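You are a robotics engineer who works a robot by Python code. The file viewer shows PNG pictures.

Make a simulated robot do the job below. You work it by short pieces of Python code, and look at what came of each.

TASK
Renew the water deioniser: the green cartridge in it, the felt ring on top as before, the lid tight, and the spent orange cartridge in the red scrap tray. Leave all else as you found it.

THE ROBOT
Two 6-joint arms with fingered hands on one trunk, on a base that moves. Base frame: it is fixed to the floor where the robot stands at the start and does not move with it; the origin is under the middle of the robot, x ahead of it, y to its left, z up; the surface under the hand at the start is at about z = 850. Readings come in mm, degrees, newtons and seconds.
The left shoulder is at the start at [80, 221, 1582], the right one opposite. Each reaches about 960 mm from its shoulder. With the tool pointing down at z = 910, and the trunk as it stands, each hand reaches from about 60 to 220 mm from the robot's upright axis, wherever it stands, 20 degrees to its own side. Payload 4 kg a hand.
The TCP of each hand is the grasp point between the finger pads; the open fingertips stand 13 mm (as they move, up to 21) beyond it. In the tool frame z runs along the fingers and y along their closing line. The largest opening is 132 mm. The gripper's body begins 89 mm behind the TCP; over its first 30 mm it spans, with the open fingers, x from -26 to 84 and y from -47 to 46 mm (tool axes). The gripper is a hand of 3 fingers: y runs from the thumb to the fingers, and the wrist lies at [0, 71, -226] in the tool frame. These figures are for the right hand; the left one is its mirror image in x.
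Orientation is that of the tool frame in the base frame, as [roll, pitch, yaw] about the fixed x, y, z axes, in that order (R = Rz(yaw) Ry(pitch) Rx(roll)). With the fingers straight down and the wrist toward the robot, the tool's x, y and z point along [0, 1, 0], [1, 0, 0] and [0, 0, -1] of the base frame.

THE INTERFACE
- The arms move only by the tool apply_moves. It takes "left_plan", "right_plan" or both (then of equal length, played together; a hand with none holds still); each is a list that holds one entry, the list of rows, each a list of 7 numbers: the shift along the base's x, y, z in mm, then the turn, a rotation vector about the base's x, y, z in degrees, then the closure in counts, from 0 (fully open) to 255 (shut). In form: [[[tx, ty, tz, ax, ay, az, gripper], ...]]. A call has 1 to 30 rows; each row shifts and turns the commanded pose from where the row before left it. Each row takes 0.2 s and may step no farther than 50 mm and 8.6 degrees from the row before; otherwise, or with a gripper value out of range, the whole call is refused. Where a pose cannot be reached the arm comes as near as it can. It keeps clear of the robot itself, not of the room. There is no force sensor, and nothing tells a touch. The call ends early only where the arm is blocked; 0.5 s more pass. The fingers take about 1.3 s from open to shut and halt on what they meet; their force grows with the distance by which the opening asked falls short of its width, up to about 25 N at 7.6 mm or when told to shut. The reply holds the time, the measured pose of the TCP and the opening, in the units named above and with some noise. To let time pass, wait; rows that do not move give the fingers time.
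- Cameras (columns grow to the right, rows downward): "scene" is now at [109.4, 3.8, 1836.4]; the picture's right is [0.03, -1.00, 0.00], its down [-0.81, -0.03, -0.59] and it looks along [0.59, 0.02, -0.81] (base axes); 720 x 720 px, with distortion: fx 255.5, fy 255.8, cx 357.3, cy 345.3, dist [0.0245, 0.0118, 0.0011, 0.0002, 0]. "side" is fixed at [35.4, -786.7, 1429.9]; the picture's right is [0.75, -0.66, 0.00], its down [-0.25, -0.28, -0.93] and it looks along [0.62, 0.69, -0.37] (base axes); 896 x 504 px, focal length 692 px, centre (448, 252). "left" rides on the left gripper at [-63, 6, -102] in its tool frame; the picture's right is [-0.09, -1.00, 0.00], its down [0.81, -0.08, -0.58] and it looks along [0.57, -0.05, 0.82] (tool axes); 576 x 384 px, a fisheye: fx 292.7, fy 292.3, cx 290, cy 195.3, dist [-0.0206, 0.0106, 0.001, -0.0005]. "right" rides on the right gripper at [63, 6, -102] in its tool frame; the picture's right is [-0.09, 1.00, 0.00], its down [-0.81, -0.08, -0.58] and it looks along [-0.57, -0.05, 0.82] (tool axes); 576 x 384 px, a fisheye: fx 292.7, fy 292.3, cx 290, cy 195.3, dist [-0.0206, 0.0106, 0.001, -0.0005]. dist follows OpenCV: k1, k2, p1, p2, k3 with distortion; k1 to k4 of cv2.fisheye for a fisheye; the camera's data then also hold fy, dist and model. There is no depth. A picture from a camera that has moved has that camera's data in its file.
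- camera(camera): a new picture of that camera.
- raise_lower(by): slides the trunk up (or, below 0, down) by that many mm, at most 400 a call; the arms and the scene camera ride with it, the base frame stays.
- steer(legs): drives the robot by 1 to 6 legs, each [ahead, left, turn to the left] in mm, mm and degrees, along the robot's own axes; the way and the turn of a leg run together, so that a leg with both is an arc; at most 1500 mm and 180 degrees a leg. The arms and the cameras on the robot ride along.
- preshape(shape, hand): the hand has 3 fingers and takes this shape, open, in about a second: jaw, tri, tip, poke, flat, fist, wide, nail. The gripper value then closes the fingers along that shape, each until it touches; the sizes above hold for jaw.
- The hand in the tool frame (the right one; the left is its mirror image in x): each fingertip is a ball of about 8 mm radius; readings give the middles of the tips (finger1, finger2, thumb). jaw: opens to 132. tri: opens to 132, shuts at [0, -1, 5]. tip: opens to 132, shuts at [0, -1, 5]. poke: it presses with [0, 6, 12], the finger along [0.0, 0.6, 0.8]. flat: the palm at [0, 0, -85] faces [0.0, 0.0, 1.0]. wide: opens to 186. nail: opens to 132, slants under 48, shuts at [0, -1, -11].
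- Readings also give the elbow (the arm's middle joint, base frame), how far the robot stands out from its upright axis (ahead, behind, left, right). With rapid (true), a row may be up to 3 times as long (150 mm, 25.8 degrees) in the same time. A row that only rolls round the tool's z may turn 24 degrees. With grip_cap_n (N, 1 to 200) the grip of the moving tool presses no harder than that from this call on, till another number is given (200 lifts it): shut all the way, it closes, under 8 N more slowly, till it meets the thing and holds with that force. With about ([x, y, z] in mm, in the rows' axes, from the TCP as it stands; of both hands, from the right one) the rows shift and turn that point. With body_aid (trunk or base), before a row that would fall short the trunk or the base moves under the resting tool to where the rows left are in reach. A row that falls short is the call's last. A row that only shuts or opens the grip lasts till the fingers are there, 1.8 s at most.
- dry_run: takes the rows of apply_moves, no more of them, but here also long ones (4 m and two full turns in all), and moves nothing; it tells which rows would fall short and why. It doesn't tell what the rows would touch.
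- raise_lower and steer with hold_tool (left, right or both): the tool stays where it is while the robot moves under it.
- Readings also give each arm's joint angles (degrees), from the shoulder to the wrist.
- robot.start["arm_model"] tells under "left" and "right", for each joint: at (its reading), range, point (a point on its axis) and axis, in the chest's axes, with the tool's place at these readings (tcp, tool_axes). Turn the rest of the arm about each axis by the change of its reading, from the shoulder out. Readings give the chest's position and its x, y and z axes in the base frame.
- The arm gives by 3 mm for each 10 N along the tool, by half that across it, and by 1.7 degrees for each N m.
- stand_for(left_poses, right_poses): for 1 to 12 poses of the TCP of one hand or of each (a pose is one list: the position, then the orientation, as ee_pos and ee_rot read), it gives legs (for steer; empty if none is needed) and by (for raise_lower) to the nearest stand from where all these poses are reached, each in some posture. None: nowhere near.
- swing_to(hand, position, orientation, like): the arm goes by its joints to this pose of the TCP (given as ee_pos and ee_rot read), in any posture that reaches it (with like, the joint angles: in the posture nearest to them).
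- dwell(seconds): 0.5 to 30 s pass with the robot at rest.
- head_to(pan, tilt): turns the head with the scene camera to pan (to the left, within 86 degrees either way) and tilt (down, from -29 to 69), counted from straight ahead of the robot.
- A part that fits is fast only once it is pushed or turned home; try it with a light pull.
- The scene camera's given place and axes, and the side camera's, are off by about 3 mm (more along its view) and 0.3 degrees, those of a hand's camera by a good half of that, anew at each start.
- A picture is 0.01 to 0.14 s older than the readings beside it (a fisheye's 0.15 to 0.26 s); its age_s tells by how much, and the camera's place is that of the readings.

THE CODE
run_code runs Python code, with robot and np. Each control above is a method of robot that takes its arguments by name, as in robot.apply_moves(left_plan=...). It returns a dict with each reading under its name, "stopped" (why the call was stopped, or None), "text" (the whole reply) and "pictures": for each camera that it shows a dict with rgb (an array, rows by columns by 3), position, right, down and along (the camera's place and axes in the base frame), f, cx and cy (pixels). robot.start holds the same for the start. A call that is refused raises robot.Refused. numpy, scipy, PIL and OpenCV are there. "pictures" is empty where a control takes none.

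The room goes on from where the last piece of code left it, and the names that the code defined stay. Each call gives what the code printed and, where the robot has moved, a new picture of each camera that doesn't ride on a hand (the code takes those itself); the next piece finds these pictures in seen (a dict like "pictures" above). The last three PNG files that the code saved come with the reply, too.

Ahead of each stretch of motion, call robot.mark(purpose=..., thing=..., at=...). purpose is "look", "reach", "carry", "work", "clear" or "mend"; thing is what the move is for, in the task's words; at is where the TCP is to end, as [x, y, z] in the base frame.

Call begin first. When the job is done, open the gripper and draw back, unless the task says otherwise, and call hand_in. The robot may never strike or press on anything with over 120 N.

Request:
begin()

```text
The code runs in /workdir/runs/start0.
time: 0.0
left_ee_pos: [442.5, 592.9, 986.5]
left_ee_rot: [-179.9, 0.1, 90.0]
left_opening: 131.9
left_shape: jaw
left_fingertips: [[-12.0, 73.7, 5.3], [11.6, 73.9, 4.7], [0.1, -74.9, 4.4]]
left_joint angles: [40.9, 32.1, 0.0, 52.1, -27.3, -113.9, -45.4]
left_elbow: [256.1, 373.8, 1284.6]
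right_ee_pos: [613.0, -295.3, 987.2]
right_ee_rot: [-179.9, 0.1, 90.0]
right_opening: 131.8
right_shape: jaw
right_fingertips: [[10.9, 74.4, 4.8], [-12.4, 73.8, 5.0], [-0.2, -75.4, 3.9]]
right_joint angles: [7.1, 42.6, 0.0, 33.7, -5.1, -115.9, -7.7]
right_elbow: [356.1, -255.1, 1332.2]
trunk travel left (down, up): [-835.0, 5.0]
robot x, y, heading: [1.0, -0.6, 0.0]
stands out: [742.0, 290.0, 650.0, 339.0]
chest position: [4.3, 1.0, 1582.7]
chest axes: [[1.0, 0.0, -0.0032], [0.0, 1.0, -0.0008], [0.0032, 0.0008, 1.0]]
head pan, tilt: [1.8, 53.5]
at 0 s; pictures: scene, side
```

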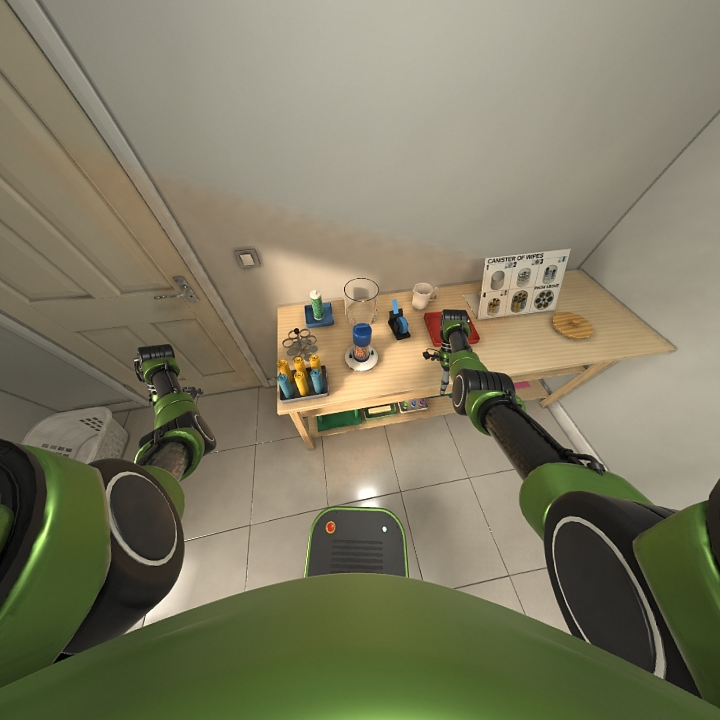

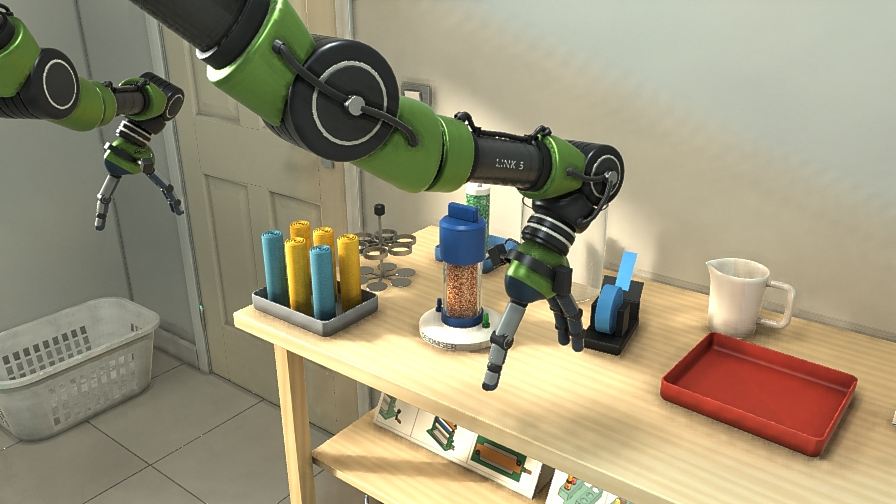

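```python
from PIL import Image
import cv2, json
print(robot.start.keys())
print(json.dumps(robot.start['arm_model'])[:3000])
P=robot.start['pictures']
for k,v in P.items():
    print(k,{a:(b if a!='rgb' else b.shape) for a,b in v.items()})
def crop(img,x0,y0,x1,y1,s,name):
    im=Image.fromarray(img[y0:y1,x0:x1]).resize((int((x1-x0)*s),int((y1-y0)*s)),Image.LANCZOS); im.save(name)
crop(P['scene']['rgb'],260,260,500,420,5,'a.png')
crop(P['side']['rgb'],340,160,660,380,4,'b.png')
r=robot.camera(camera='right'); 
print(r.keys())
pr=r['pictures']['right']
print({a:(b if a!='rgb' else b.shape) for a,b in pr.items()})
crop(pr['rgb'],0,0,576,384,2,'c.png')
```

```text
dict_keys(['stopped', 'text', 'time', 'left_ee_pos', 'left_ee_rot', 'left_opening', 'left_shape', 'left_fingertips', 'left_joint angles', 'left_elbow', 'right_ee_pos', 'right_ee_rot', 'right_opening', 'right_shape', 'right_fingertips', 'right_joint angles', 'right_elbow', 'trunk travel left (down, up)', 'robot x, y, heading', 'stands out', 'chest position', 'chest axes', 'head pan, tilt', 'pictures', 'arm_model'])
{"left": {"at": [40.9, 32.15, 0.0, 52.13, -27.32, -113.95, -45.44], "range": [[-107.0, 107.0], [-66.0, 124.0], [0.0, 0.0], [2.0, 147.0], [-164.0, 164.0], [-115.0, 115.0], [-172.0, 172.0]], "point": [[74.7, 219.5, 104.2], [75.0, 219.6, 0.6], [120.5, 258.9, -94.5], [251.0, 371.5, -296.1], [330.6, 440.4, -344.4], [505.6, 591.9, -366.9], [460.9, 591.9, -420.8]], "axis": [[-0.0032, -0.0008, 1.0], [0.6548, -0.7558, 0.0015], [0.0, 0.0, 0.0], [0.6548, -0.7558, 0.0015], [-0.7524, -0.6516, 0.0968], [0.5486, -0.7011, -0.4555], [0.6386, -0.0003, 0.7695]], "slides": [false, false, false, false, false, false, false], "tcp": [436.1, 592.0, -592.9], "tool_axes": [[-0.0004, 1.0, 0.0007], [1.0, 0.0004, 0.0054], [0.0054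, 0.0007, -1.0]]}, "right": {"at": [7.14, 42.57, 0.0, 33.71, -5.08, -115.86, -7.72], "range": [[-107.0, 107.0], [-66.0, 124.0], [0.0, 0.0], [2.0, 147.0], [-164.0, 164.0], [-115.0, 115.0], [-172.0, 172.0]], "point": [[74.7, -222.2, 103.8], [75.0, -222.1, 0.2], [150.8, -231.5, -82.4], [355.2, -256.9, -249.4], [452.0, -269.0, -311.9], [676.3, -297.0, -366.4], [631.6, -297.0, -420.2]], "axis": [[0.0032, 0.0008, -1.0], [-0.1244, -0.9922, -0.0012], [0.0, 0.0, 0.0], [-0.1244, -0.9922, -0.0012], [0.9647, -0.1206, -0.2342], [-0.1033, -0.991, 0.085], [-0.6389, 0.0006, -0.7693]], "slides": [false, false, false, false, false, false, false], "tcp": [606.8, -296.8, -592.4], "tool_axes": [[0.0, 1.0, 0.0008], [1.0, 0.0, 0.0051], [0.0051, 0.0008, -1.0]]}}
scene {'position': array([ 109.4,    3.8, 1836.4]), 'right': array([ 3.140e-02, -9.995e-01,  7.000e-04]), 'down': array([-0.8054, -0.0257, -0.5921]), 'along': array([ 0.5918,  0.018 , -0.8059]), 'f': 255.5, 'cx': 357.3, 'cy': 345.3, 'fy': 255.8, 'dist': array([0.0245, 0.0118, 0.0011, 0.0002, 0.    ]), 'model': 'radial', 'age_s': 0.11, 'rgb': (720, 720, 3)}
right {'position': array([ 618.5, -232.7, 1088.7]), 'right': array([ 0.9958, -0.0919, -0.0015]), 'down': array([-0.0743, -0.8143,  0.5756]), 'along': array([-0.0541, -0.5731, -0.8177]), 'f': 292.7, 'cx': 290.0, 'cy': 195.3, 'fy': 292.3, 'dist': array([-0.0206,  0.0106,  0.001 , -0.0005]), 'model': 'fisheye', 'age_s': 0.187, 'rgb': (384, 576, 3)}
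left {'position': array([ 449.8,  531.5, 1088.3]), 'right': array([-9.956e-01, -9.390e-02,  6.000e-04]), 'down': array([-0.0766,  0.8152,  0.5742]), 'along': array([-0.0544,  0.5716, -0.8187]), 'f': 292.7, 'cx': 290.0, 'cy': 195.3, 'fy': 292.3, 'dist': array([-0.0206,  0.0106,  0.001 , -0.0005]), 'model': 'fisheye', 'age_s': 0.164, 'rgb': (384, 576, 3)}
side {'position': array([  35.4, -786.7, 1429.9]), 'right': array([ 0.748 , -0.6637,  0.    ]), 'down': array([-0.2466, -0.2779, -0.9284]), 'along': array([ 0.6162,  0.6945, -0.3715]), 'f': 692.4, 'cx': 448.0, 'cy': 252.0, 'age_s': 0.123, 'rgb': (504, 896, 3)}
dict_keys(['stopped', 'text', 'taken', 'pictures'])
{'position': array([ 618.5, -232.7, 1088.7]), 'right': array([ 0.9958, -0.0919, -0.0015]), 'down': array([-0.0743, -0.8143,  0.5756]), 'along': array([-0.0541, -0.5731, -0.8177]), 'f': 292.7, 'cx': 290.0, 'cy': 195.3, 'fy': 292.3, 'dist': array([-0.0206,  0.0106,  0.001 , -0.0005]), 'model': 'fisheye', 'age_s': 0.187, 'rgb': (384, 576, 3)}
at 0 s; pictures: a.png, b.png, c.png
```

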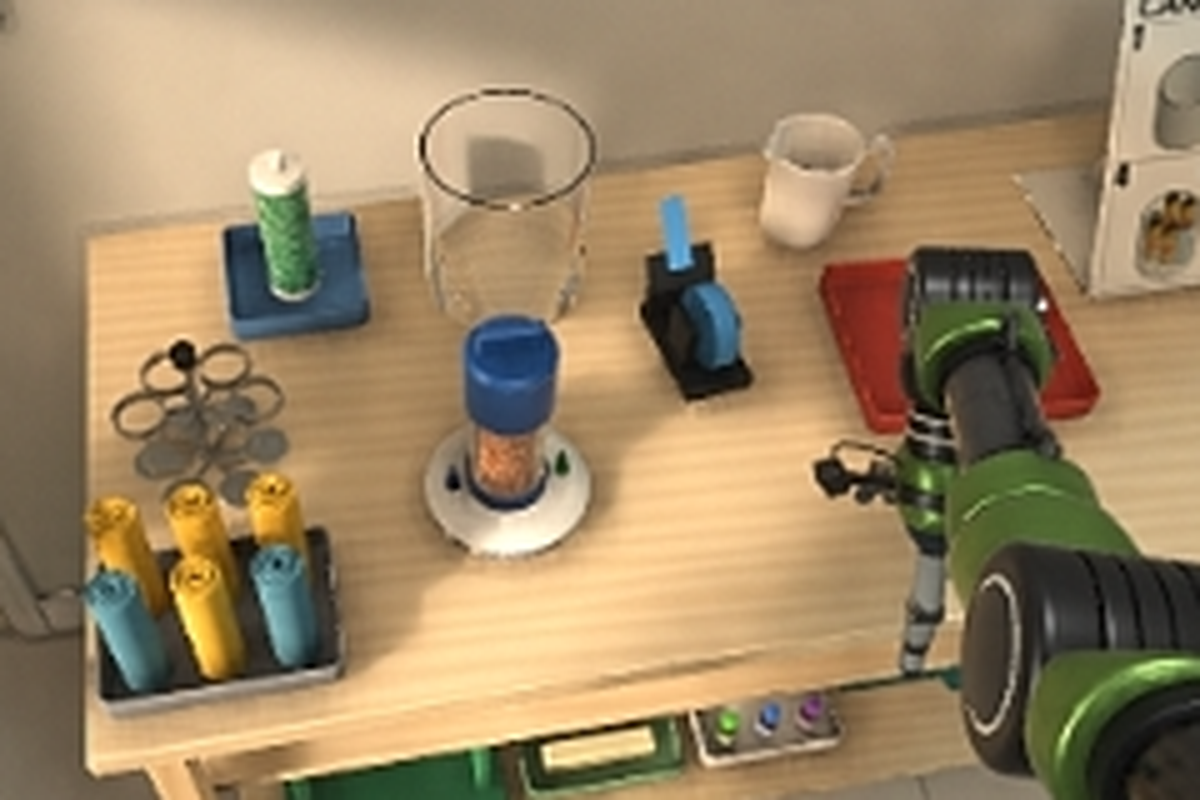

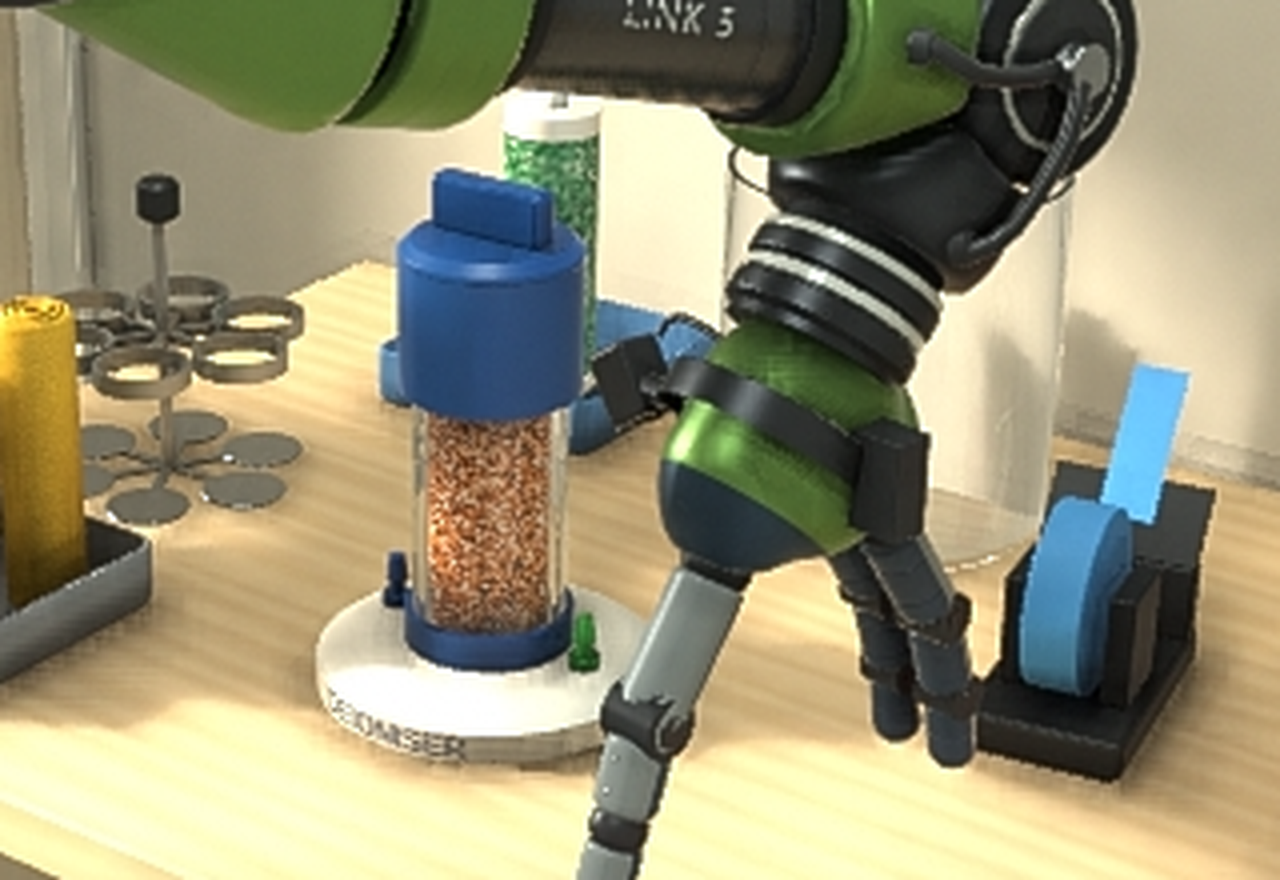

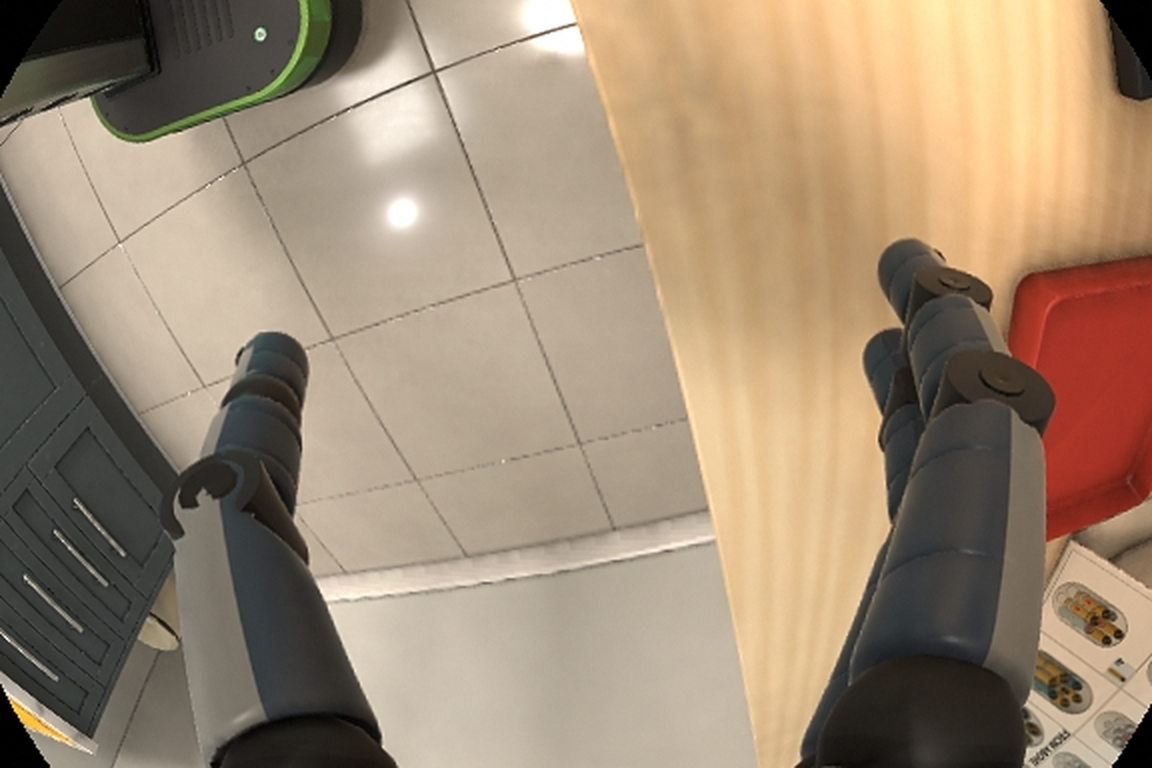

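```python
from scipy.spatial.transform import Rotation as Rot
def ray(p,u,v):
    fx=p['f'];fy=p.get('fy',fx)
    K=np.array([[fx,0,p['cx']],[0,fy,p['cy']],[0,0,1.]])
    pt=np.array([[[u,v]]],float)
    if p.get('model')=='fisheye':
        n=cv2.fisheye.undistortPoints(pt,K,np.array(p['dist'],float))[0,0]
    elif 'dist' in p:
        n=cv2.undistortPointsIter(pt,K,np.array(p['dist'],float),None,None,(cv2.TERM_CRITERIA_COUNT|cv2.TERM_CRITERIA_EPS,100,1e-9))[0,0]
    else:
        n=np.array([(u-p['cx'])/fx,(v-p['cy'])/fy])
    d=np.array(p['right'])*n[0]+np.array(p['down'])*n[1]+np.array(p['along'])
    return np.array(p['position'],float),d/np.linalg.norm(d)
def proj(p,X):
    X=np.atleast_2d(np.array(X,float))-np.array(p['position'])
    c=np.stack([X@np.array(p['right']),X@np.array(p['down']),X@np.array(p['along'])],1)
    fx=p['f'];fy=p.get('fy',fx)
    if p.get('model')=='fisheye':
        r=np.hypot(c[:,0],c[:,1]); th=np.arctan2(r,c[:,2]); k=p['dist']
        td=th*(1+k[0]*th**2+k[1]*th**4+k[2]*th**6+k[3]*th**8)
        return np.stack([p['cx']+fx*td*c[:,0]/np.maximum(r,1e-9),p['cy']+fy*td*c[:,1]/np.maximum(r,1e-9)],1)
    K=np.array([[fx,0,p['cx']],[0,fy,p['cy']],[0,0,1.]])
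    d=np.array(p.get('dist',[0,0,0,0,0]),float)
    return cv2.projectPoints(c,np.zeros(3),np.zeros(3),K,d)[0][:,0]
def onz(p,u,v,z):
    o,d=ray(p,u,v); return o+d*(z-o[2])/d[2]
def tri(*obs):
    A=np.zeros((3,3));b=np.zeros(3);rs=[]
    for p,u,v in obs:
        o,d=ray(p,u,v);M=np.eye(3)-np.outer(d,d);A+=M;b+=M@o;rs.append((o,M))
    X=np.linalg.solve(A,b)
    return X.round(1),[round(float(np.linalg.norm(M@(X-o))),1) for o,M in rs]
np.set_printoptions(suppress=True,precision=2,linewidth=160)
S0=P['scene'];D0=P['side']
# pixel-centre helper for crops
def A_(x,y): return (S0,260+(x+.5)/5-.5,260+(y+.5)/5-.5)
def B_(x,y): return (D0,340+(x+.5)/4-.5,160+(y+.5)/4-.5)
print('fin top centre',tri(A_(510,332),B_(493,181)))
print('green nipple top',tri(A_(562,452),B_(585,614)))
print('blue nipple top',tri(A_(452,468),B_(397,553)))
print('knob',tri(A_(181,350),B_(157,182)))
print('tape tip',tri(A_(671,197),B_(1163,368)))
print('table corner',tri(A_(88,238),B_(362,262)))
print('green top',tri(A_(278,170),B_(552,103)))
crop(D0['rgb'],400,170,530,360,6,'a.png')
crop(S0['rgb'],290,275,400,385,10,'b.png')
crop(D0['rgb'],640,230,896,470,4,'c.png')
```

```text
fin top centre (array([ 765.3,    5.1, 1078.7]), [4.8, 4.8])
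green nipple top (array([778. , -43.2, 897.1]), [2.6, 2.6])
blue nipple top (array([757.7,  55.1, 896.8]), [2.7, 2.7])
knob (array([ 798.4,  284. , 1004.6]), [3.5, 3.5])
tape tip (array([1032.4, -146.6,  971.7]), [3.6, 3.6])
table corner (array([1080.9,  463.7,  847.7]), [4.1, 4.1])
green top (array([1013.4,  227.4, 1014.5]), [5.1, 5.1])
at 0 s; pictures: a.png, b.png, c.png
```

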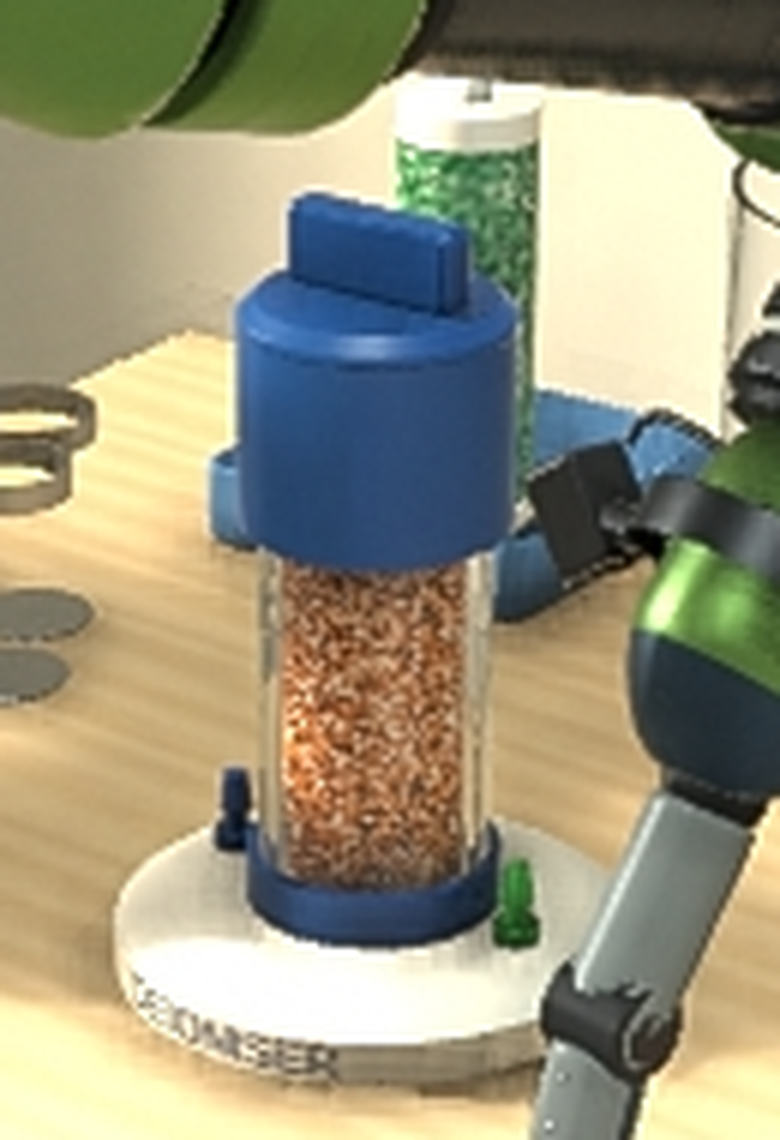

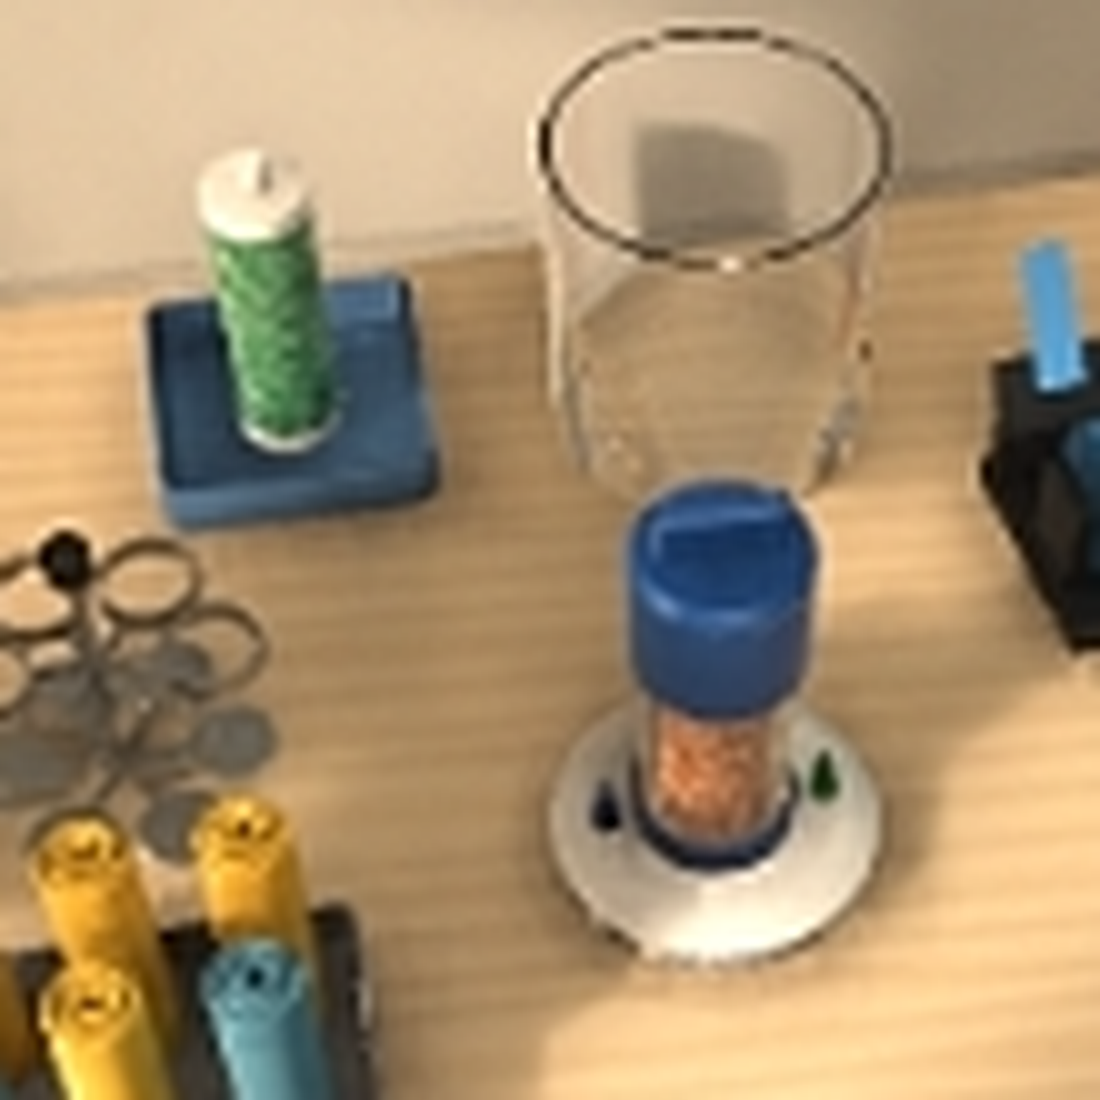

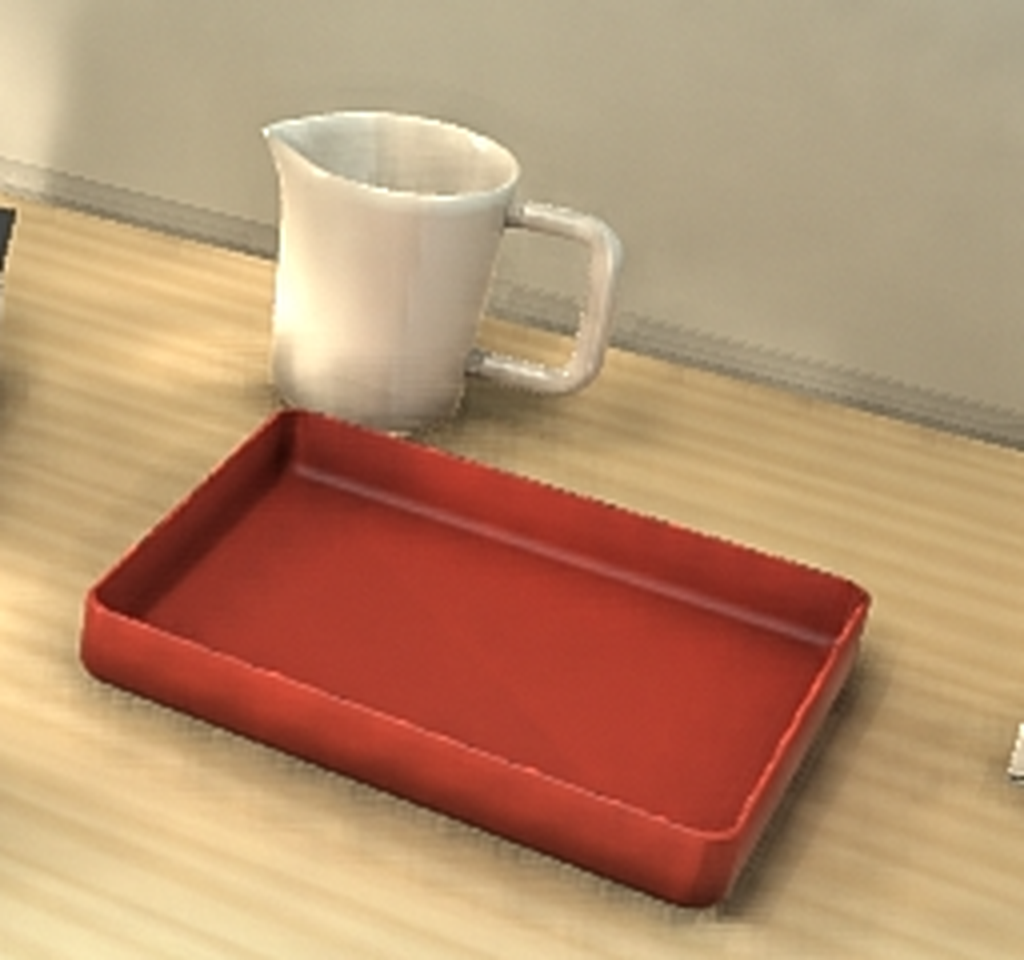

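```python
for n,(u,v) in dict(FL=(278,413),FR=(676,349),BL=(277.5,307),BR=(582,270),Fmid=(440,388)).items(): print(n,onz(S0,u,v,850))
print('side FL',onz(D0,234,314,850),onz(D0,600,470,850))
print('base front z=0..300',[onz(S0,358,507,z) for z in (0,150,250,300)])
def C_(x,y): return (D0,640+(x+.5)/4-.5,230+(y+.5)/4-.5)
for pt in [(92,595),(290,410),(870,595),(730,838)]: print('tray rim',onz(*C_(*pt),880))
for pt in [(85,665),(705,908)]: print('tray foot',onz(*C_(*pt),850))
for pt in [(822,268),(872,420),(1100,398)]: print('tray rim scene',onz(*A_(*pt),880))
for pt in [(222,228),(352,214),(368,310),(235,322)]: print('dish rim',onz(*A_(*pt),880))
print('green foot',onz(*A_(293,283),856))
for pt in [(642,310),(690,398),(752,385)]: print('tape',onz(*A_(*pt),860))
print('glass top',onz(*A_(508,150),1050),onz(*A_(508,150),1070), 'foot',onz(*A_(508,270),850))
print('rolls',[tri(A_(*a),(D0,*b)) for a,b in [((279,564),(320,248)),((274,493),(348,237)),((114,586),(272,233))]])
print('grey tray',[onz(*A_(*pt),880) for pt in [(343,660),(322,530),(100,700)]])
AM=robot.start['arm_model']
def fk(side,q,full=False):
    m=AM[side];R=np.eye(3);t=np.zeros(3);pts=[]
    for i in range(7):
        a=np.array(m['axis'][i]);p=np.array(m['point'][i])
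        pts.append(R@p+t)
        if np.linalg.norm(a)<.5: continue
        Ri=Rot.from_rotvec(a/np.linalg.norm(a)*np.radians(q[i]-m['at'][i])).as_matrix()
        t=R@(p-Ri@p)+t;R=R@Ri
    T=np.array(m['tool_axes']).T
    if full: return R@np.array(m['tcp'])+t,R@T,pts
    return R@np.array(m['tcp'])+t,R@T
print(fk('right',AM['right']['at']))
print(fk('right',[0,0,0,0,0,0,0],True))
print(fk('left',[0,0,0,0,0,0,0],True))
crop(D0['rgb'],300,380,700,504,3,'a.png')
crop(S0['rgb'],460,230,620,350,6,'b.png')
```

```text
FL [488.91 331.93 850.  ]
FR [  861.03 -1406.12   850.  ]
BL [1074.87  461.82  850.  ]
BR [ 1429.63 -1285.1    850.  ]
Fmid [ 620.17 -332.8   850.  ]
side FL [498.34 329.07 850.  ] [ 649.34 -383.7   850.  ]
base front z=0..300 [array([249.22,   2.77,   0.  ]), array([237.8 ,   2.85, 150.  ]), array([230.19,   2.91, 250.  ]), array([226.38,   2.94, 300.  ])]
tray rim [ 851.74 -341.4   880.  ]
tray rim [1037.75 -316.91  880.  ]
tray rim [1065.33 -530.92  880.  ]
tray rim [ 878.02 -556.3   880.  ]
tray foot [ 852.14 -342.12  850.  ]
tray foot [ 880.05 -553.49  850.  ]
tray rim scene [1025.82 -308.91  880.  ]
tray rim scene [ 833.07 -331.58  880.  ]
tray rim scene [ 865.95 -548.21  880.  ]
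dish rim [1063.27  312.56  880.  ]
dish rim [1088.5   178.45  880.  ]
dish rim [954.2  149.78 880.  ]
dish rim [934.2 279.7 880. ]
green foot [1010.07  234.47  856.  ]
tape [ 980.77 -125.78  860.  ]
tape [ 869.1  -167.55  860.  ]
tape [ 887.02 -228.68  860.  ]
glass top [1000.98   13.51 1050.  ] [ 978.3    13.26 1070.  ] foot [1041.37   11.79  850.  ]
rolls [(array([596. , 175.8, 998.7]), [2.8, 2.8]), (array([660.3, 187.8, 998.8]), [3.4, 3.4]), (array([572. , 296.1, 999.2]), [1.6, 1.6])]
grey tray [array([573.17, 136.88, 880.  ]), array([696.81, 167.67, 880.  ]), array([532.65, 327.7 , 880.  ])]
(array([ 606.8, -296.8, -592.4]), array([[ 0.  ,  1.  ,  0.01],
       [ 1.  ,  0.  ,  0.  ],
       [ 0.  ,  0.01, -1.  ]]))
(array([ 168.88, -221.28, -934.72]), array([[ 0.  ,  0.76,  0.65],
       [ 1.  , -0.  ,  0.  ],
       [ 0.  ,  0.65, -0.76]]), [array([  74.7, -222.2,  103.8]), array([  75. , -222.1,    0.2]), array([  75.38, -222.01, -112.3 ]), array([ 114.13, -221.78, -374.62]), array([  76.57, -221.72, -484.22]), array([  77.27, -221.47, -716.74]), array([  77.47, -221.46, -786.68])])
(array([ 168.83,  220.31, -934.44]), array([[-0.  ,  0.76,  0.65],
       [ 1.  , -0.  ,  0.  ],
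       [ 0.  ,  0.65, -0.76]]), [array([ 74.7, 219.5, 104.2]), array([ 75.02, 219.62,   0.6 ]), array([  75.34,  219.76, -111.91]), array([ 114.07,  219.92, -374.31]), array([  76.53,  220.03, -483.88]), array([  77.29,  220.17, -716.44]), array([  77.52,  220.2 , -786.47])])
at 0 s; pictures: a.png, b.png
```

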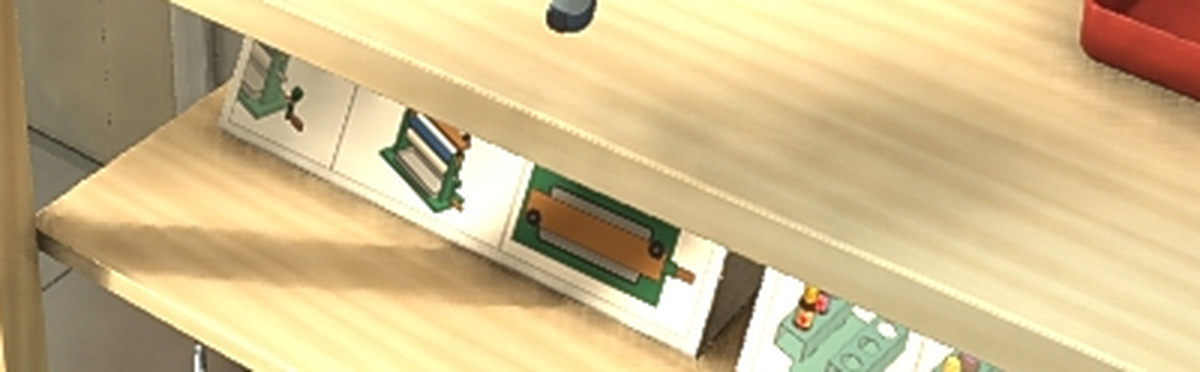

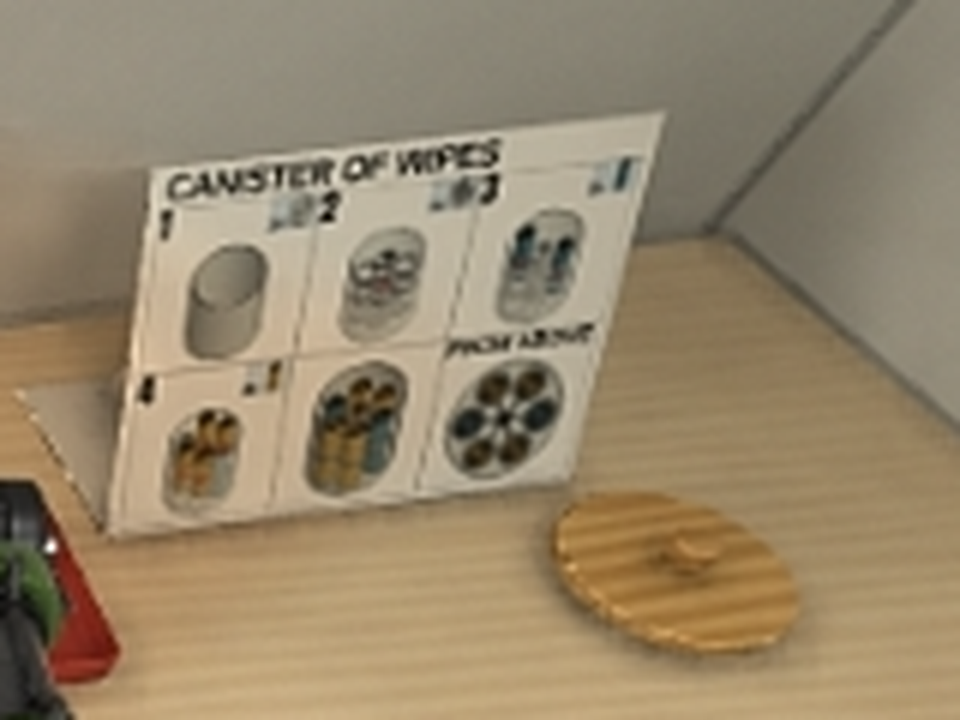

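```python
from scipy.optimize import least_squares
ACT=[0,1,3,4,5,6]
def Rz(a): return Rot.from_euler('z',a,degrees=True).as_matrix()
def Rdown(psi):  # tool z down, tool y at heading psi
    y=np.array([np.cos(np.radians(psi)),np.sin(np.radians(psi)),0]);z=np.array([0,0,-1.]);return np.stack([np.cross(y,z),y,z],1)
CH0=np.array([4.3,1.0,1582.7]);CA0=np.array(robot.start['chest axes']).T
def chest(bx,by,h,dz=0):
    return np.array([bx,by,0])+Rz(h)@(CH0-np.array([1,-.6,0]))+[0,0,dz], Rz(h)@CA0
def ik(side,X,R,ch,q0):
    c,A=ch;Xc=A.T@(np.array(X,float)-c);Rc=A.T@R
    rg=np.array(AM[side]['range'])[ACT].copy(); rg[2,0]=12
    def f(v):
        q=np.zeros(7);q[ACT]=v;p,r=fk(side,q)
        return np.r_[p-Xc,200*Rot.from_matrix(r@Rc.T).as_rotvec()]
    v0=np.clip(np.array(q0,float)[ACT],rg[:,0]+.01,rg[:,1]-.01)
    s=least_squares(f,v0,bounds=(rg[:,0],rg[:,1]),x_scale=10,max_nfev=60)
    q=np.zeros(7);q[ACT]=s.x
    return q,float(np.linalg.norm(s.fun))
import time
t=time.time()
for z in (1015,1030):
  for bx in (130,150,170,190,210,250):
    ch=chest(bx,0,0);out=[]
    rad=np.degrees(np.arctan2(5+221,767-bx-78))
    for d in (0,20,40,60,120,165):
        q,e=ik('right',[767,5,z],Rdown(rad+d),ch,[-20,45,0,35,0,-100,d])
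        q2,e2=ik('right',[767,5,z],Rdown(rad+d),ch,[-20,45,0,35,0,-100,-d])
        if e2<e:q,e=q2,e2
        out.append(f"{d}:e{e:.0f} el{q[3]:.0f} w{q[5]:.0f} r{q[6]:.0f}")
    print(z,bx,round(rad),out)
print(time.time()-t)
```

```text
1015 130 22 ['0:e22 el12 w-104 r-0', '20:e20 el12 w-103 r-17', '40:e14 el12 w-99 r-33', '60:e4 el12 w-93 r-49', '120:e0 el57 w-74 r-108', '165:e0 el69 w-55 r-159']
1015 150 23 ['0:e12 el12 w-106 r-0', '20:e9 el12 w-105 r-17', '40:e3 el12 w-101 r-34', '60:e0 el32 w-102 r-54', '120:e0 el64 w-76 r-110', '165:e0 el74 w-57 r-160']
1015 170 24 ['0:e1 el12 w-108 r-0', '20:e0 el20 w-110 r-18', '40:e0 el33 w-111 r-38', '60:e0 el43 w-106 r-57', '120:e0 el69 w-78 r-111', '165:e0 el78 w-59 r-160']
1015 190 24 ['0:e7 el24 w-115 r-0', '20:e7 el29 w-115 r-19', '40:e2 el43 w-115 r-40', '60:e0 el52 w-109 r-59', '120:e0 el74 w-79 r-111', '165:e0 el83 w-60 r-160']
1015 210 25 ['0:e19 el21 w-115 r-0', '20:e19 el26 w-115 r-19', '40:e14 el46 w-115 r-41', '60:e0 el58 w-112 r-60', '120:e0 el78 w-81 r-112', '165:e0 el87 w-61 r-160']
1015 250 27 ['0:e40 el14 w-115 r-0', '20:e42 el18 w-115 r-18', '40:e35 el62 w-115 r-45', '60:e2 el70 w-115 r-63', '120:e0 el86 w-83 r-113', '165:e0 el94 w-62 r-161']
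1030 130 22 ['0:e18 el12 w-106 r-0', '20:e16 el12 w-105 r-17', '40:e9 el12 w-101 r-34', '60:e0 el19 w-98 r-52', '120:e0 el61 w-76 r-110', '165:e0 el71 w-58 r-160']
1030 150 23 ['0:e7 el12 w-108 r-0', '20:e5 el12 w-107 r-17', '40:e0 el21 w-107 r-36', '60:e0 el38 w-105 r-57', '120:e0 el66 w-78 r-111', '165:e0 el76 w-60 r-160']
1030 170 24 ['0:e2 el23 w-115 r-0', '20:e2 el27 w-115 r-19', '40:e0 el38 w-114 r-40', '60:e0 el47 w-109 r-59', '120:e0 el72 w-80 r-112', '165:e0 el81 w-61 r-161']
1030 190 24 ['0:e13 el20 w-115 r-0', '20:e14 el24 w-115 r-19', '40:e11 el40 w-115 r-41', '60:e0 el55 w-112 r-61', '120:e0 el76 w-81 r-113', '165:e0 el85 w-62 r-161']
1030 210 25 ['0:e24 el16 w-115 r-0', '20:e26 el20 w-115 r-19', '40:e24 el43 w-115 r-42', '60:e0 el61 w-114 r-62', '120:e0 el81 w-83 r-114', '165:e0 el89 w-63 r-161']
1030 250 27 ['0:e45 el12 w-115 r-0', '20:e47 el12 w-115 r-18', '40:e44 el67 w-115 r-47', '60:e11 el72 w-115 r-65', '120:e0 el89 w-85 r-115', '165:e0 el96 w-65 r-161']
10.3591947555542
at 0 s; pictures: none, as the robot has not moved
```

```python
def Rof(rpy): return Rot.from_euler('xyz',rpy,degrees=True).as_matrix()
ST=robot.start
def rv(R): return Rot.from_matrix(R).as_rotvec(degrees=True)
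p0=np.array(ST['right_ee_pos']);R0=Rof(ST['right_ee_rot'])
sh=np.array([79,-221])
rad=36
for z in (1020,):
  for dist in (550,560,570,580,600):
    X=np.r_[sh+dist*np.array([np.cos(np.radians(rad)),np.sin(np.radians(rad))]),z]
    rows=[[*(X-p0),0,0,rad-165,0]]+[[0,0,0,0,0,15,0]]*22
    try:
        r=robot.dry_run(right_plan=[[list(map(float,x)) for x in rows]])
        print(z,dist,r['text'][:900]);print()
    except Exception as e: print(e)
```

```text
1020 550 right hand would fall short: row 1, 10, 11, 12, 13, 14, 15, 16 (row 1: joint 5 at its end (1 is at the shoulder); short by 405.0 mm and 127.0 degrees; another posture of the arm reaches the last pose; with body_aid the robot looks for a place from which the rows are in reach)
right fingertips at the last pose, as now bent (base frame): [[457.0, 64.0, 1015.0], [449.0, 86.0, 1015.0], [592.0, 129.0, 1016.0]]

1020 560 right hand would fall short: row 1, 11, 12, 13, 14 (row 1: joint 5 at its end (1 is at the shoulder); short by 409.0 mm and 127.0 degrees; another posture of the arm reaches the last pose; with body_aid the robot looks for a place from which the rows are in reach)
right fingertips at the last pose, as now bent (base frame): [[465.0, 70.0, 1015.0], [457.0, 92.0, 1015.0], [600.0, 134.0, 1016.0]]

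1020 570 right hand would fall short: row 1 (row 1: joint 5 at its end (1 is at the shoulder); short by 413.0 mm and 127.0 degrees; another posture of the arm reaches the last pose; with body_aid the robot looks for a place from which the rows are in reach)
right fingertips at the last pose, as now bent (base frame): [[473.0, 76.0, 1015.0], [465.0, 98.0, 1015.0], [608.0, 140.0, 1016.0]]

1020 580 right hand would fall short: row 1, 11, 12, 13, 14 (row 1: joint 5 at its end (1 is at the shoulder); short by 413.0 mm and 126.0 degrees; another posture of the arm reaches the last pose; with body_aid the robot looks for a place from which the rows are in reach)
right fingertips at the last pose, as now bent (base frame): [[481.0, 82.0, 1015.0], [473.0, 104.0, 1015.0], [616.0, 146.0, 1016.0]]

1020 600 right hand would fall short: row 1, 9, 10, 11, 12, 13, 14, 15, 16, 17, 18, 19 (row 1: joint 5 at its end (1 is at the shoulder); short by 422.0 mm and 126.0 degrees; another posture of the arm reaches the last pose; with body_aid the robot looks for a place from which the rows are in reach)
right fingertips at the last pose, as now bent (base frame): [[498.0, 93.0, 1015.0], [489.0, 116.0, 1015.0], [632.0, 158.0, 1016.0]]
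at 0 s; pictures: scene, side
```

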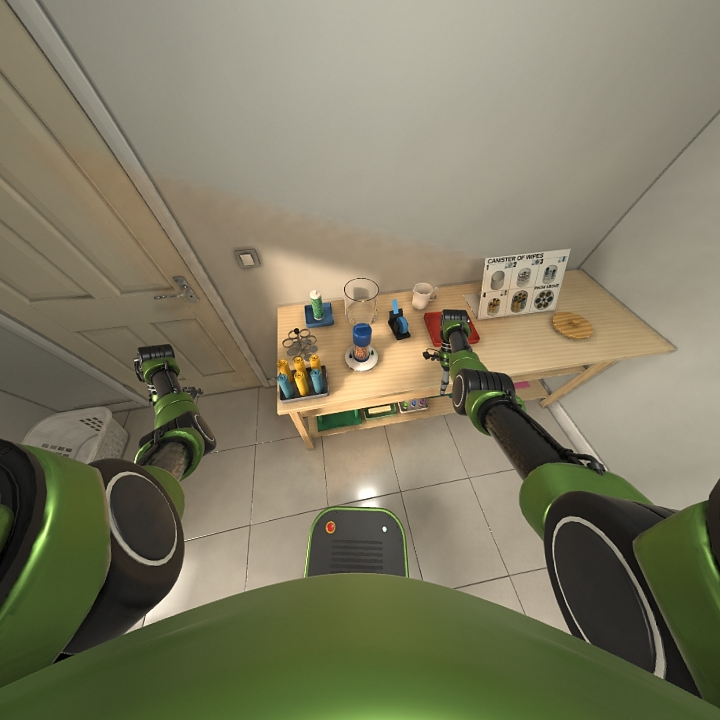

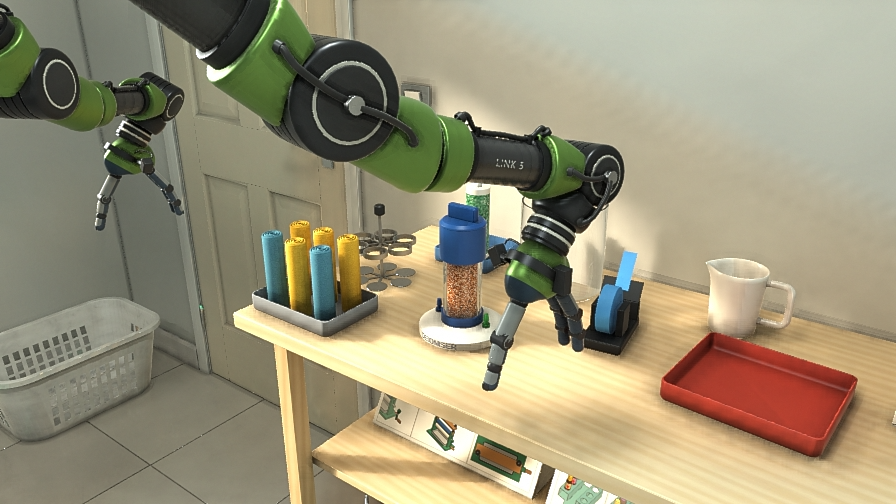

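```python
def Rx(a): return Rot.from_euler('x',a,degrees=True).as_matrix()
def Ry(a): return Rot.from_euler('y',a,degrees=True).as_matrix()
ch=chest(1,-.6,0)
W=np.array([0,71,-226.])
print((Rdown(0)@Rx(-4))@W,(Rdown(0)@Rx(4))@W)
for tau in (0,3,5):
  for z in (1020,1030):
    out=[]
    for dist in (540,550,560,570,580,590,600):
        X=np.r_[sh+dist*np.array([np.cos(np.radians(rad)),np.sin(np.radians(rad))]),z]
        q,e=ik('right',X,Rdown(rad)@Rx(-tau),ch,[-36,45,0,35,0,-100,0])
        q2,e2=ik('right',X,Rdown(rad+25)@Rx(-tau),ch,[-36,45,0,35,0,-100,-25])
        out.append(f"{dist}:e{max(e,e2):.0f} el{q[3]:.0f} w{min(q[5],q2[5]):.0f}")
    print(tau,z,out)
def Rside(h,t,left=True):  # tool z at heading h, tilted t below level; camera up
    z=np.array([np.cos(np.radians(h))*np.cos(np.radians(t)),np.sin(np.radians(h))*np.cos(np.radians(t)),-np.sin(np.radians(t))])
    y=np.array([-np.sin(np.radians(h)),np.cos(np.radians(h)),0])*(1 if left else -1)
    return np.stack([np.cross(y,z),y,z],1)
for bx,by in ((232,-110),(215,-80),(250,-140)):
  for h,t in ((12,0),(12,10),(0,0),(0,10),(25,5)):
    R=Rside(h,t);X=np.array([767,5,930])
    q,e=ik('left',X,R,chest(bx,by,0),[-10,10,0,40,60,50,0])
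    q2,e2=ik('left',X,R,chest(bx,by,0),[-10,10,0,40,-100,-50,0])
    print(bx,by,h,t,q.round(),round(e),q2.round(),round(e2),'wrist',(X+R@W).round())
```

```text
[ 55.06   0.   230.4 ] [ 86.59   0.   220.5 ]
0 1020 ['540:e15 el21 w-115', '550:e8 el23 w-115', '560:e1 el25 w-115', '570:e2 el12 w-110', '580:e8 el12 w-107', '590:e13 el12 w-106', '600:e19 el12 w-105']
0 1030 ['540:e20 el18 w-115', '550:e13 el20 w-115', '560:e6 el22 w-115', '570:e0 el20 w-114', '580:e5 el12 w-109', '590:e11 el12 w-108', '600:e16 el12 w-107']
3 1020 ['540:e20 el26 w-115', '550:e14 el28 w-115', '560:e7 el29 w-115', '570:e0 el30 w-115', '580:e0 el16 w-110', '590:e6 el12 w-105', '600:e11 el12 w-104']
3 1030 ['540:e25 el22 w-115', '550:e18 el24 w-115', '560:e12 el26 w-115', '570:e5 el28 w-115', '580:e0 el26 w-113', '590:e3 el12 w-106', '600:e8 el12 w-105']
5 1020 ['540:e24 el31 w-115', '550:e17 el32 w-115', '560:e10 el33 w-115', '570:e3 el34 w-115', '580:e0 el30 w-113', '590:e0 el12 w-107', '600:e6 el12 w-103']
5 1030 ['540:e29 el26 w-115', '550:e22 el28 w-115', '560:e16 el30 w-115', '570:e9 el31 w-115', '580:e1 el32 w-115', '590:e0 el24 w-111', '600:e3 el12 w-104']
232 -110 12 0 [-21.  -1.   0.  43. -10.  48.  97.] 0 [ -31.   -1.    0.   47. -164.  -44. -101.] 32 wrist [531.  27. 930.]
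232 -110 12 10 [-20.  -7.   0.  60. -16.  30. 109.] 0 [ -29.   -7.    0.   61. -164.  -27.  -98.] 27 wrist [535.  28. 969.]
232 -110 0 0 [ -9.  -1.   0.  44. -40.  55. 116.] 0 [ -32.   -4.    0.   53. -164.  -38. -102.] 69 wrist [541.  76. 930.]
232 -110 0 10 [ -9.  -8.   0.  60. -52.  41. 136.] 0 [ -30.   -9.    0.   65. -164.  -22.  -99.] 64 wrist [544.  76. 969.]
232 -110 25 5 [-32.  -1.   0.  48.  25.  41.  75.] 0 [ -32.   -1.    0.   48. -154.  -41. -105.] 0 wrist [533. -26. 950.]
215 -80 12 0 [-26.   4.   0.  37.  -3.  49.  92.] 0 [ -33.    4.    0.   40. -164.  -45. -101.] 26 wrist [531.  27. 930.]
215 -80 12 10 [-25.  -3.   0.  56.  -7.  30. 102.] 0 [ -31.   -3.    0.   57. -164.  -28.  -97.] 20 wrist [535.  28. 969.]
215 -80 0 0 [-15.   3.   0.  39. -32.  53. 111.] 0 [ -34.    0.    0.   48. -164.  -39. -102.] 63 wrist [541.  76. 930.]
215 -80 0 10 [-15.  -4.   0.  57. -45.  38. 131.] 0 [ -32.   -5.    0.   61. -164.  -22.  -99.] 57 wrist [544.  76. 969.]
215 -80 25 5 [-35.   5.   0.  41.  29.  43.  72.] 0 [ -35.    5.    0.   41. -151.  -43. -108.] 0 wrist [533. -26. 950.]
250 -140 12 0 [-15.  -5.   0.  48. -18.  48. 102.] 0 [ -29.   -5.    0.   51. -164.  -43. -101.] 39 wrist [531.  27. 930.]
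250 -140 12 10 [-14. -11.   0.  64. -27.  32. 117.] 0 [ -27.  -11.    0.   65. -164.  -27.  -98.] 34 wrist [535.  28. 969.]
250 -140 0 0 [ -1.  -5.   0.  48. -47.  58. 120.] 0 [ -31.   -8.    0.   57. -164.  -38. -102.] 76 wrist [541.  76. 930.]
250 -140 0 10 [ -1. -11.   0.  63. -60.  46. 140.] 0 [ -28.  -12.    0.   69. -164.  -22. -100.] 71 wrist [544.  76. 969.]
250 -140 25 5 [-28.  -5.   0.  54.  20.  40.  79.] 0 [ -28.   -5.    0.   54. -160.  -40. -101.] 0 wrist [533. -26. 950.]
at 0 s; pictures: none, as the robot has not moved
```

```python
def rpy(R): return Rot.from_matrix(R).as_euler('xyz',degrees=True)
def handpts(X,R,left=True,op=132):
    s=-1 if left else 1
    h=op/2+18
    L=np.array([[12*s,h,13],[-12*s,h,13],[0,-h,13],[84*s,6,-102],[0,0,-85],[0,71,-226]])
    return X+L@R.T
BX,BY=235,-115
for back,z,t in ((75,965,10),(75,1040,20)):
    R=Rside(12,t);X=np.array([767-back*np.cos(np.radians(12))-BX,5-back*np.sin(np.radians(12))-BY,z])
    q1,e=ik('left',X,R,chest(1,-.6,0),[-20,-7,0,60,-16,30,109])
    print('target',X,rpy(R),q1.round(),e)
    q0=np.array(ST['left_joint angles'])
    for s in np.linspace(0,1,11):
        p,r,pts=fk('left',q0+(q1-q0)*s,True)
        p=CH0+CA0@p;r=CA0@r
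        hp=handpts(p,r)
        print(round(s,1),p.round(),'maxx',hp[:,0].max().round(),hp[hp[:,0].argmax()].round(),'minz',hp[:,2].min().round(),'wrist',hp[5].round())
crop(P['left']['rgb'],0,0,576,384,2,'a.png')
```

```text
target [458.64 104.41 965.  ] [-180.   80. -168.] [-32. -20.   0.  78.   9.  25.  89.] 6.705370517556467e-12
0.0 [438. 592. 987.] maxx 522.0 [522. 580. 974.] minz 974.0 wrist [ 509.  592. 1213.]
0.1 [503. 559. 946.] maxx 588.0 [588. 569. 953.] minz 917.0 wrist [ 526.  517. 1178.]
0.2 [562. 509. 921.] maxx 644.0 [644. 495. 942.] minz 874.0 wrist [ 529.  442. 1146.]
0.3 [606. 447. 909.] maxx 681.0 [681. 434. 951.] minz 846.0 wrist [ 519.  371. 1116.]
0.4 [632. 378. 909.] maxx 693.0 [693. 372. 968.] minz 833.0 wrist [ 497.  306. 1090.]
0.5 [636. 310. 915.] maxx 681.0 [681. 316. 988.] minz 832.0 wrist [ 465.  249. 1067.]
0.6 [622. 248. 925.] maxx 650.0 [ 650.  271. 1003.] minz 843.0 wrist [ 424.  202. 1047.]
0.7 [592. 196. 935.] maxx 608.0 [608. 152. 864.] minz 864.0 wrist [ 378.  166. 1031.]
0.8 [552. 155. 945.] maxx 578.0 [578.  94. 891.] minz 891.0 wrist [ 327.  141. 1019.]
0.9 [506. 125. 954.] maxx 537.0 [537.  51. 925.] minz 925.0 wrist [ 276.  129. 1010.]
1.0 [459. 104. 965.] maxx 489.0 [489.  25. 963.] minz 951.0 wrist [ 226.  128. 1004.]
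target [ 458.64  104.41 1040.  ] [-180.   70. -168.] [-30. -28.   0. 104. -10.  -2. 113.] 1.583946015059348e-12
0.0 [438. 592. 987.] maxx 522.0 [522. 580. 974.] minz 974.0 wrist [ 509.  592. 1213.]
0.1 [493. 569. 957.] maxx 578.0 [578. 560. 957.] minz 930.0 wrist [ 524.  518. 1186.]
0.2 [543. 532. 943.] maxx 627.0 [627. 525. 961.] minz 899.0 wrist [ 525.  445. 1163.]
0.3 [581. 482. 943.] maxx 658.0 [658. 478. 981.] minz 882.0 wrist [ 514.  375. 1143.]
0.4 [603. 425. 952.] maxx 666.0 [ 666.  426. 1010.] minz 877.0 wrist [ 492.  312. 1127.]
0.5 [608. 365. 966.] maxx 653.0 [ 653.  375. 1038.] minz 883.0 wrist [ 460.  256. 1115.]
0.6 [596. 306. 981.] maxx 622.0 [ 622.  331. 1059.] minz 898.0 wrist [ 421.  210. 1107.]
0.7 [573. 250. 995.] maxx 592.0 [592. 212. 922.] minz 922.0 wrist [ 376.  175. 1104.]
0.8 [ 540.  199. 1009.] maxx 570.0 [570. 142. 953.] minz 953.0 wrist [ 329.  149. 1104.]
0.9 [ 502.  150. 1023.] maxx 535.0 [535.  79. 991.] minz 991.0 wrist [ 282.  135. 1109.]
1.0 [ 459.  104. 1040.] maxx 488.0 [ 488.   25. 1036.] minz 1024.0 wrist [ 236.  130. 1117.]
at 0 s; pictures: a.png
```

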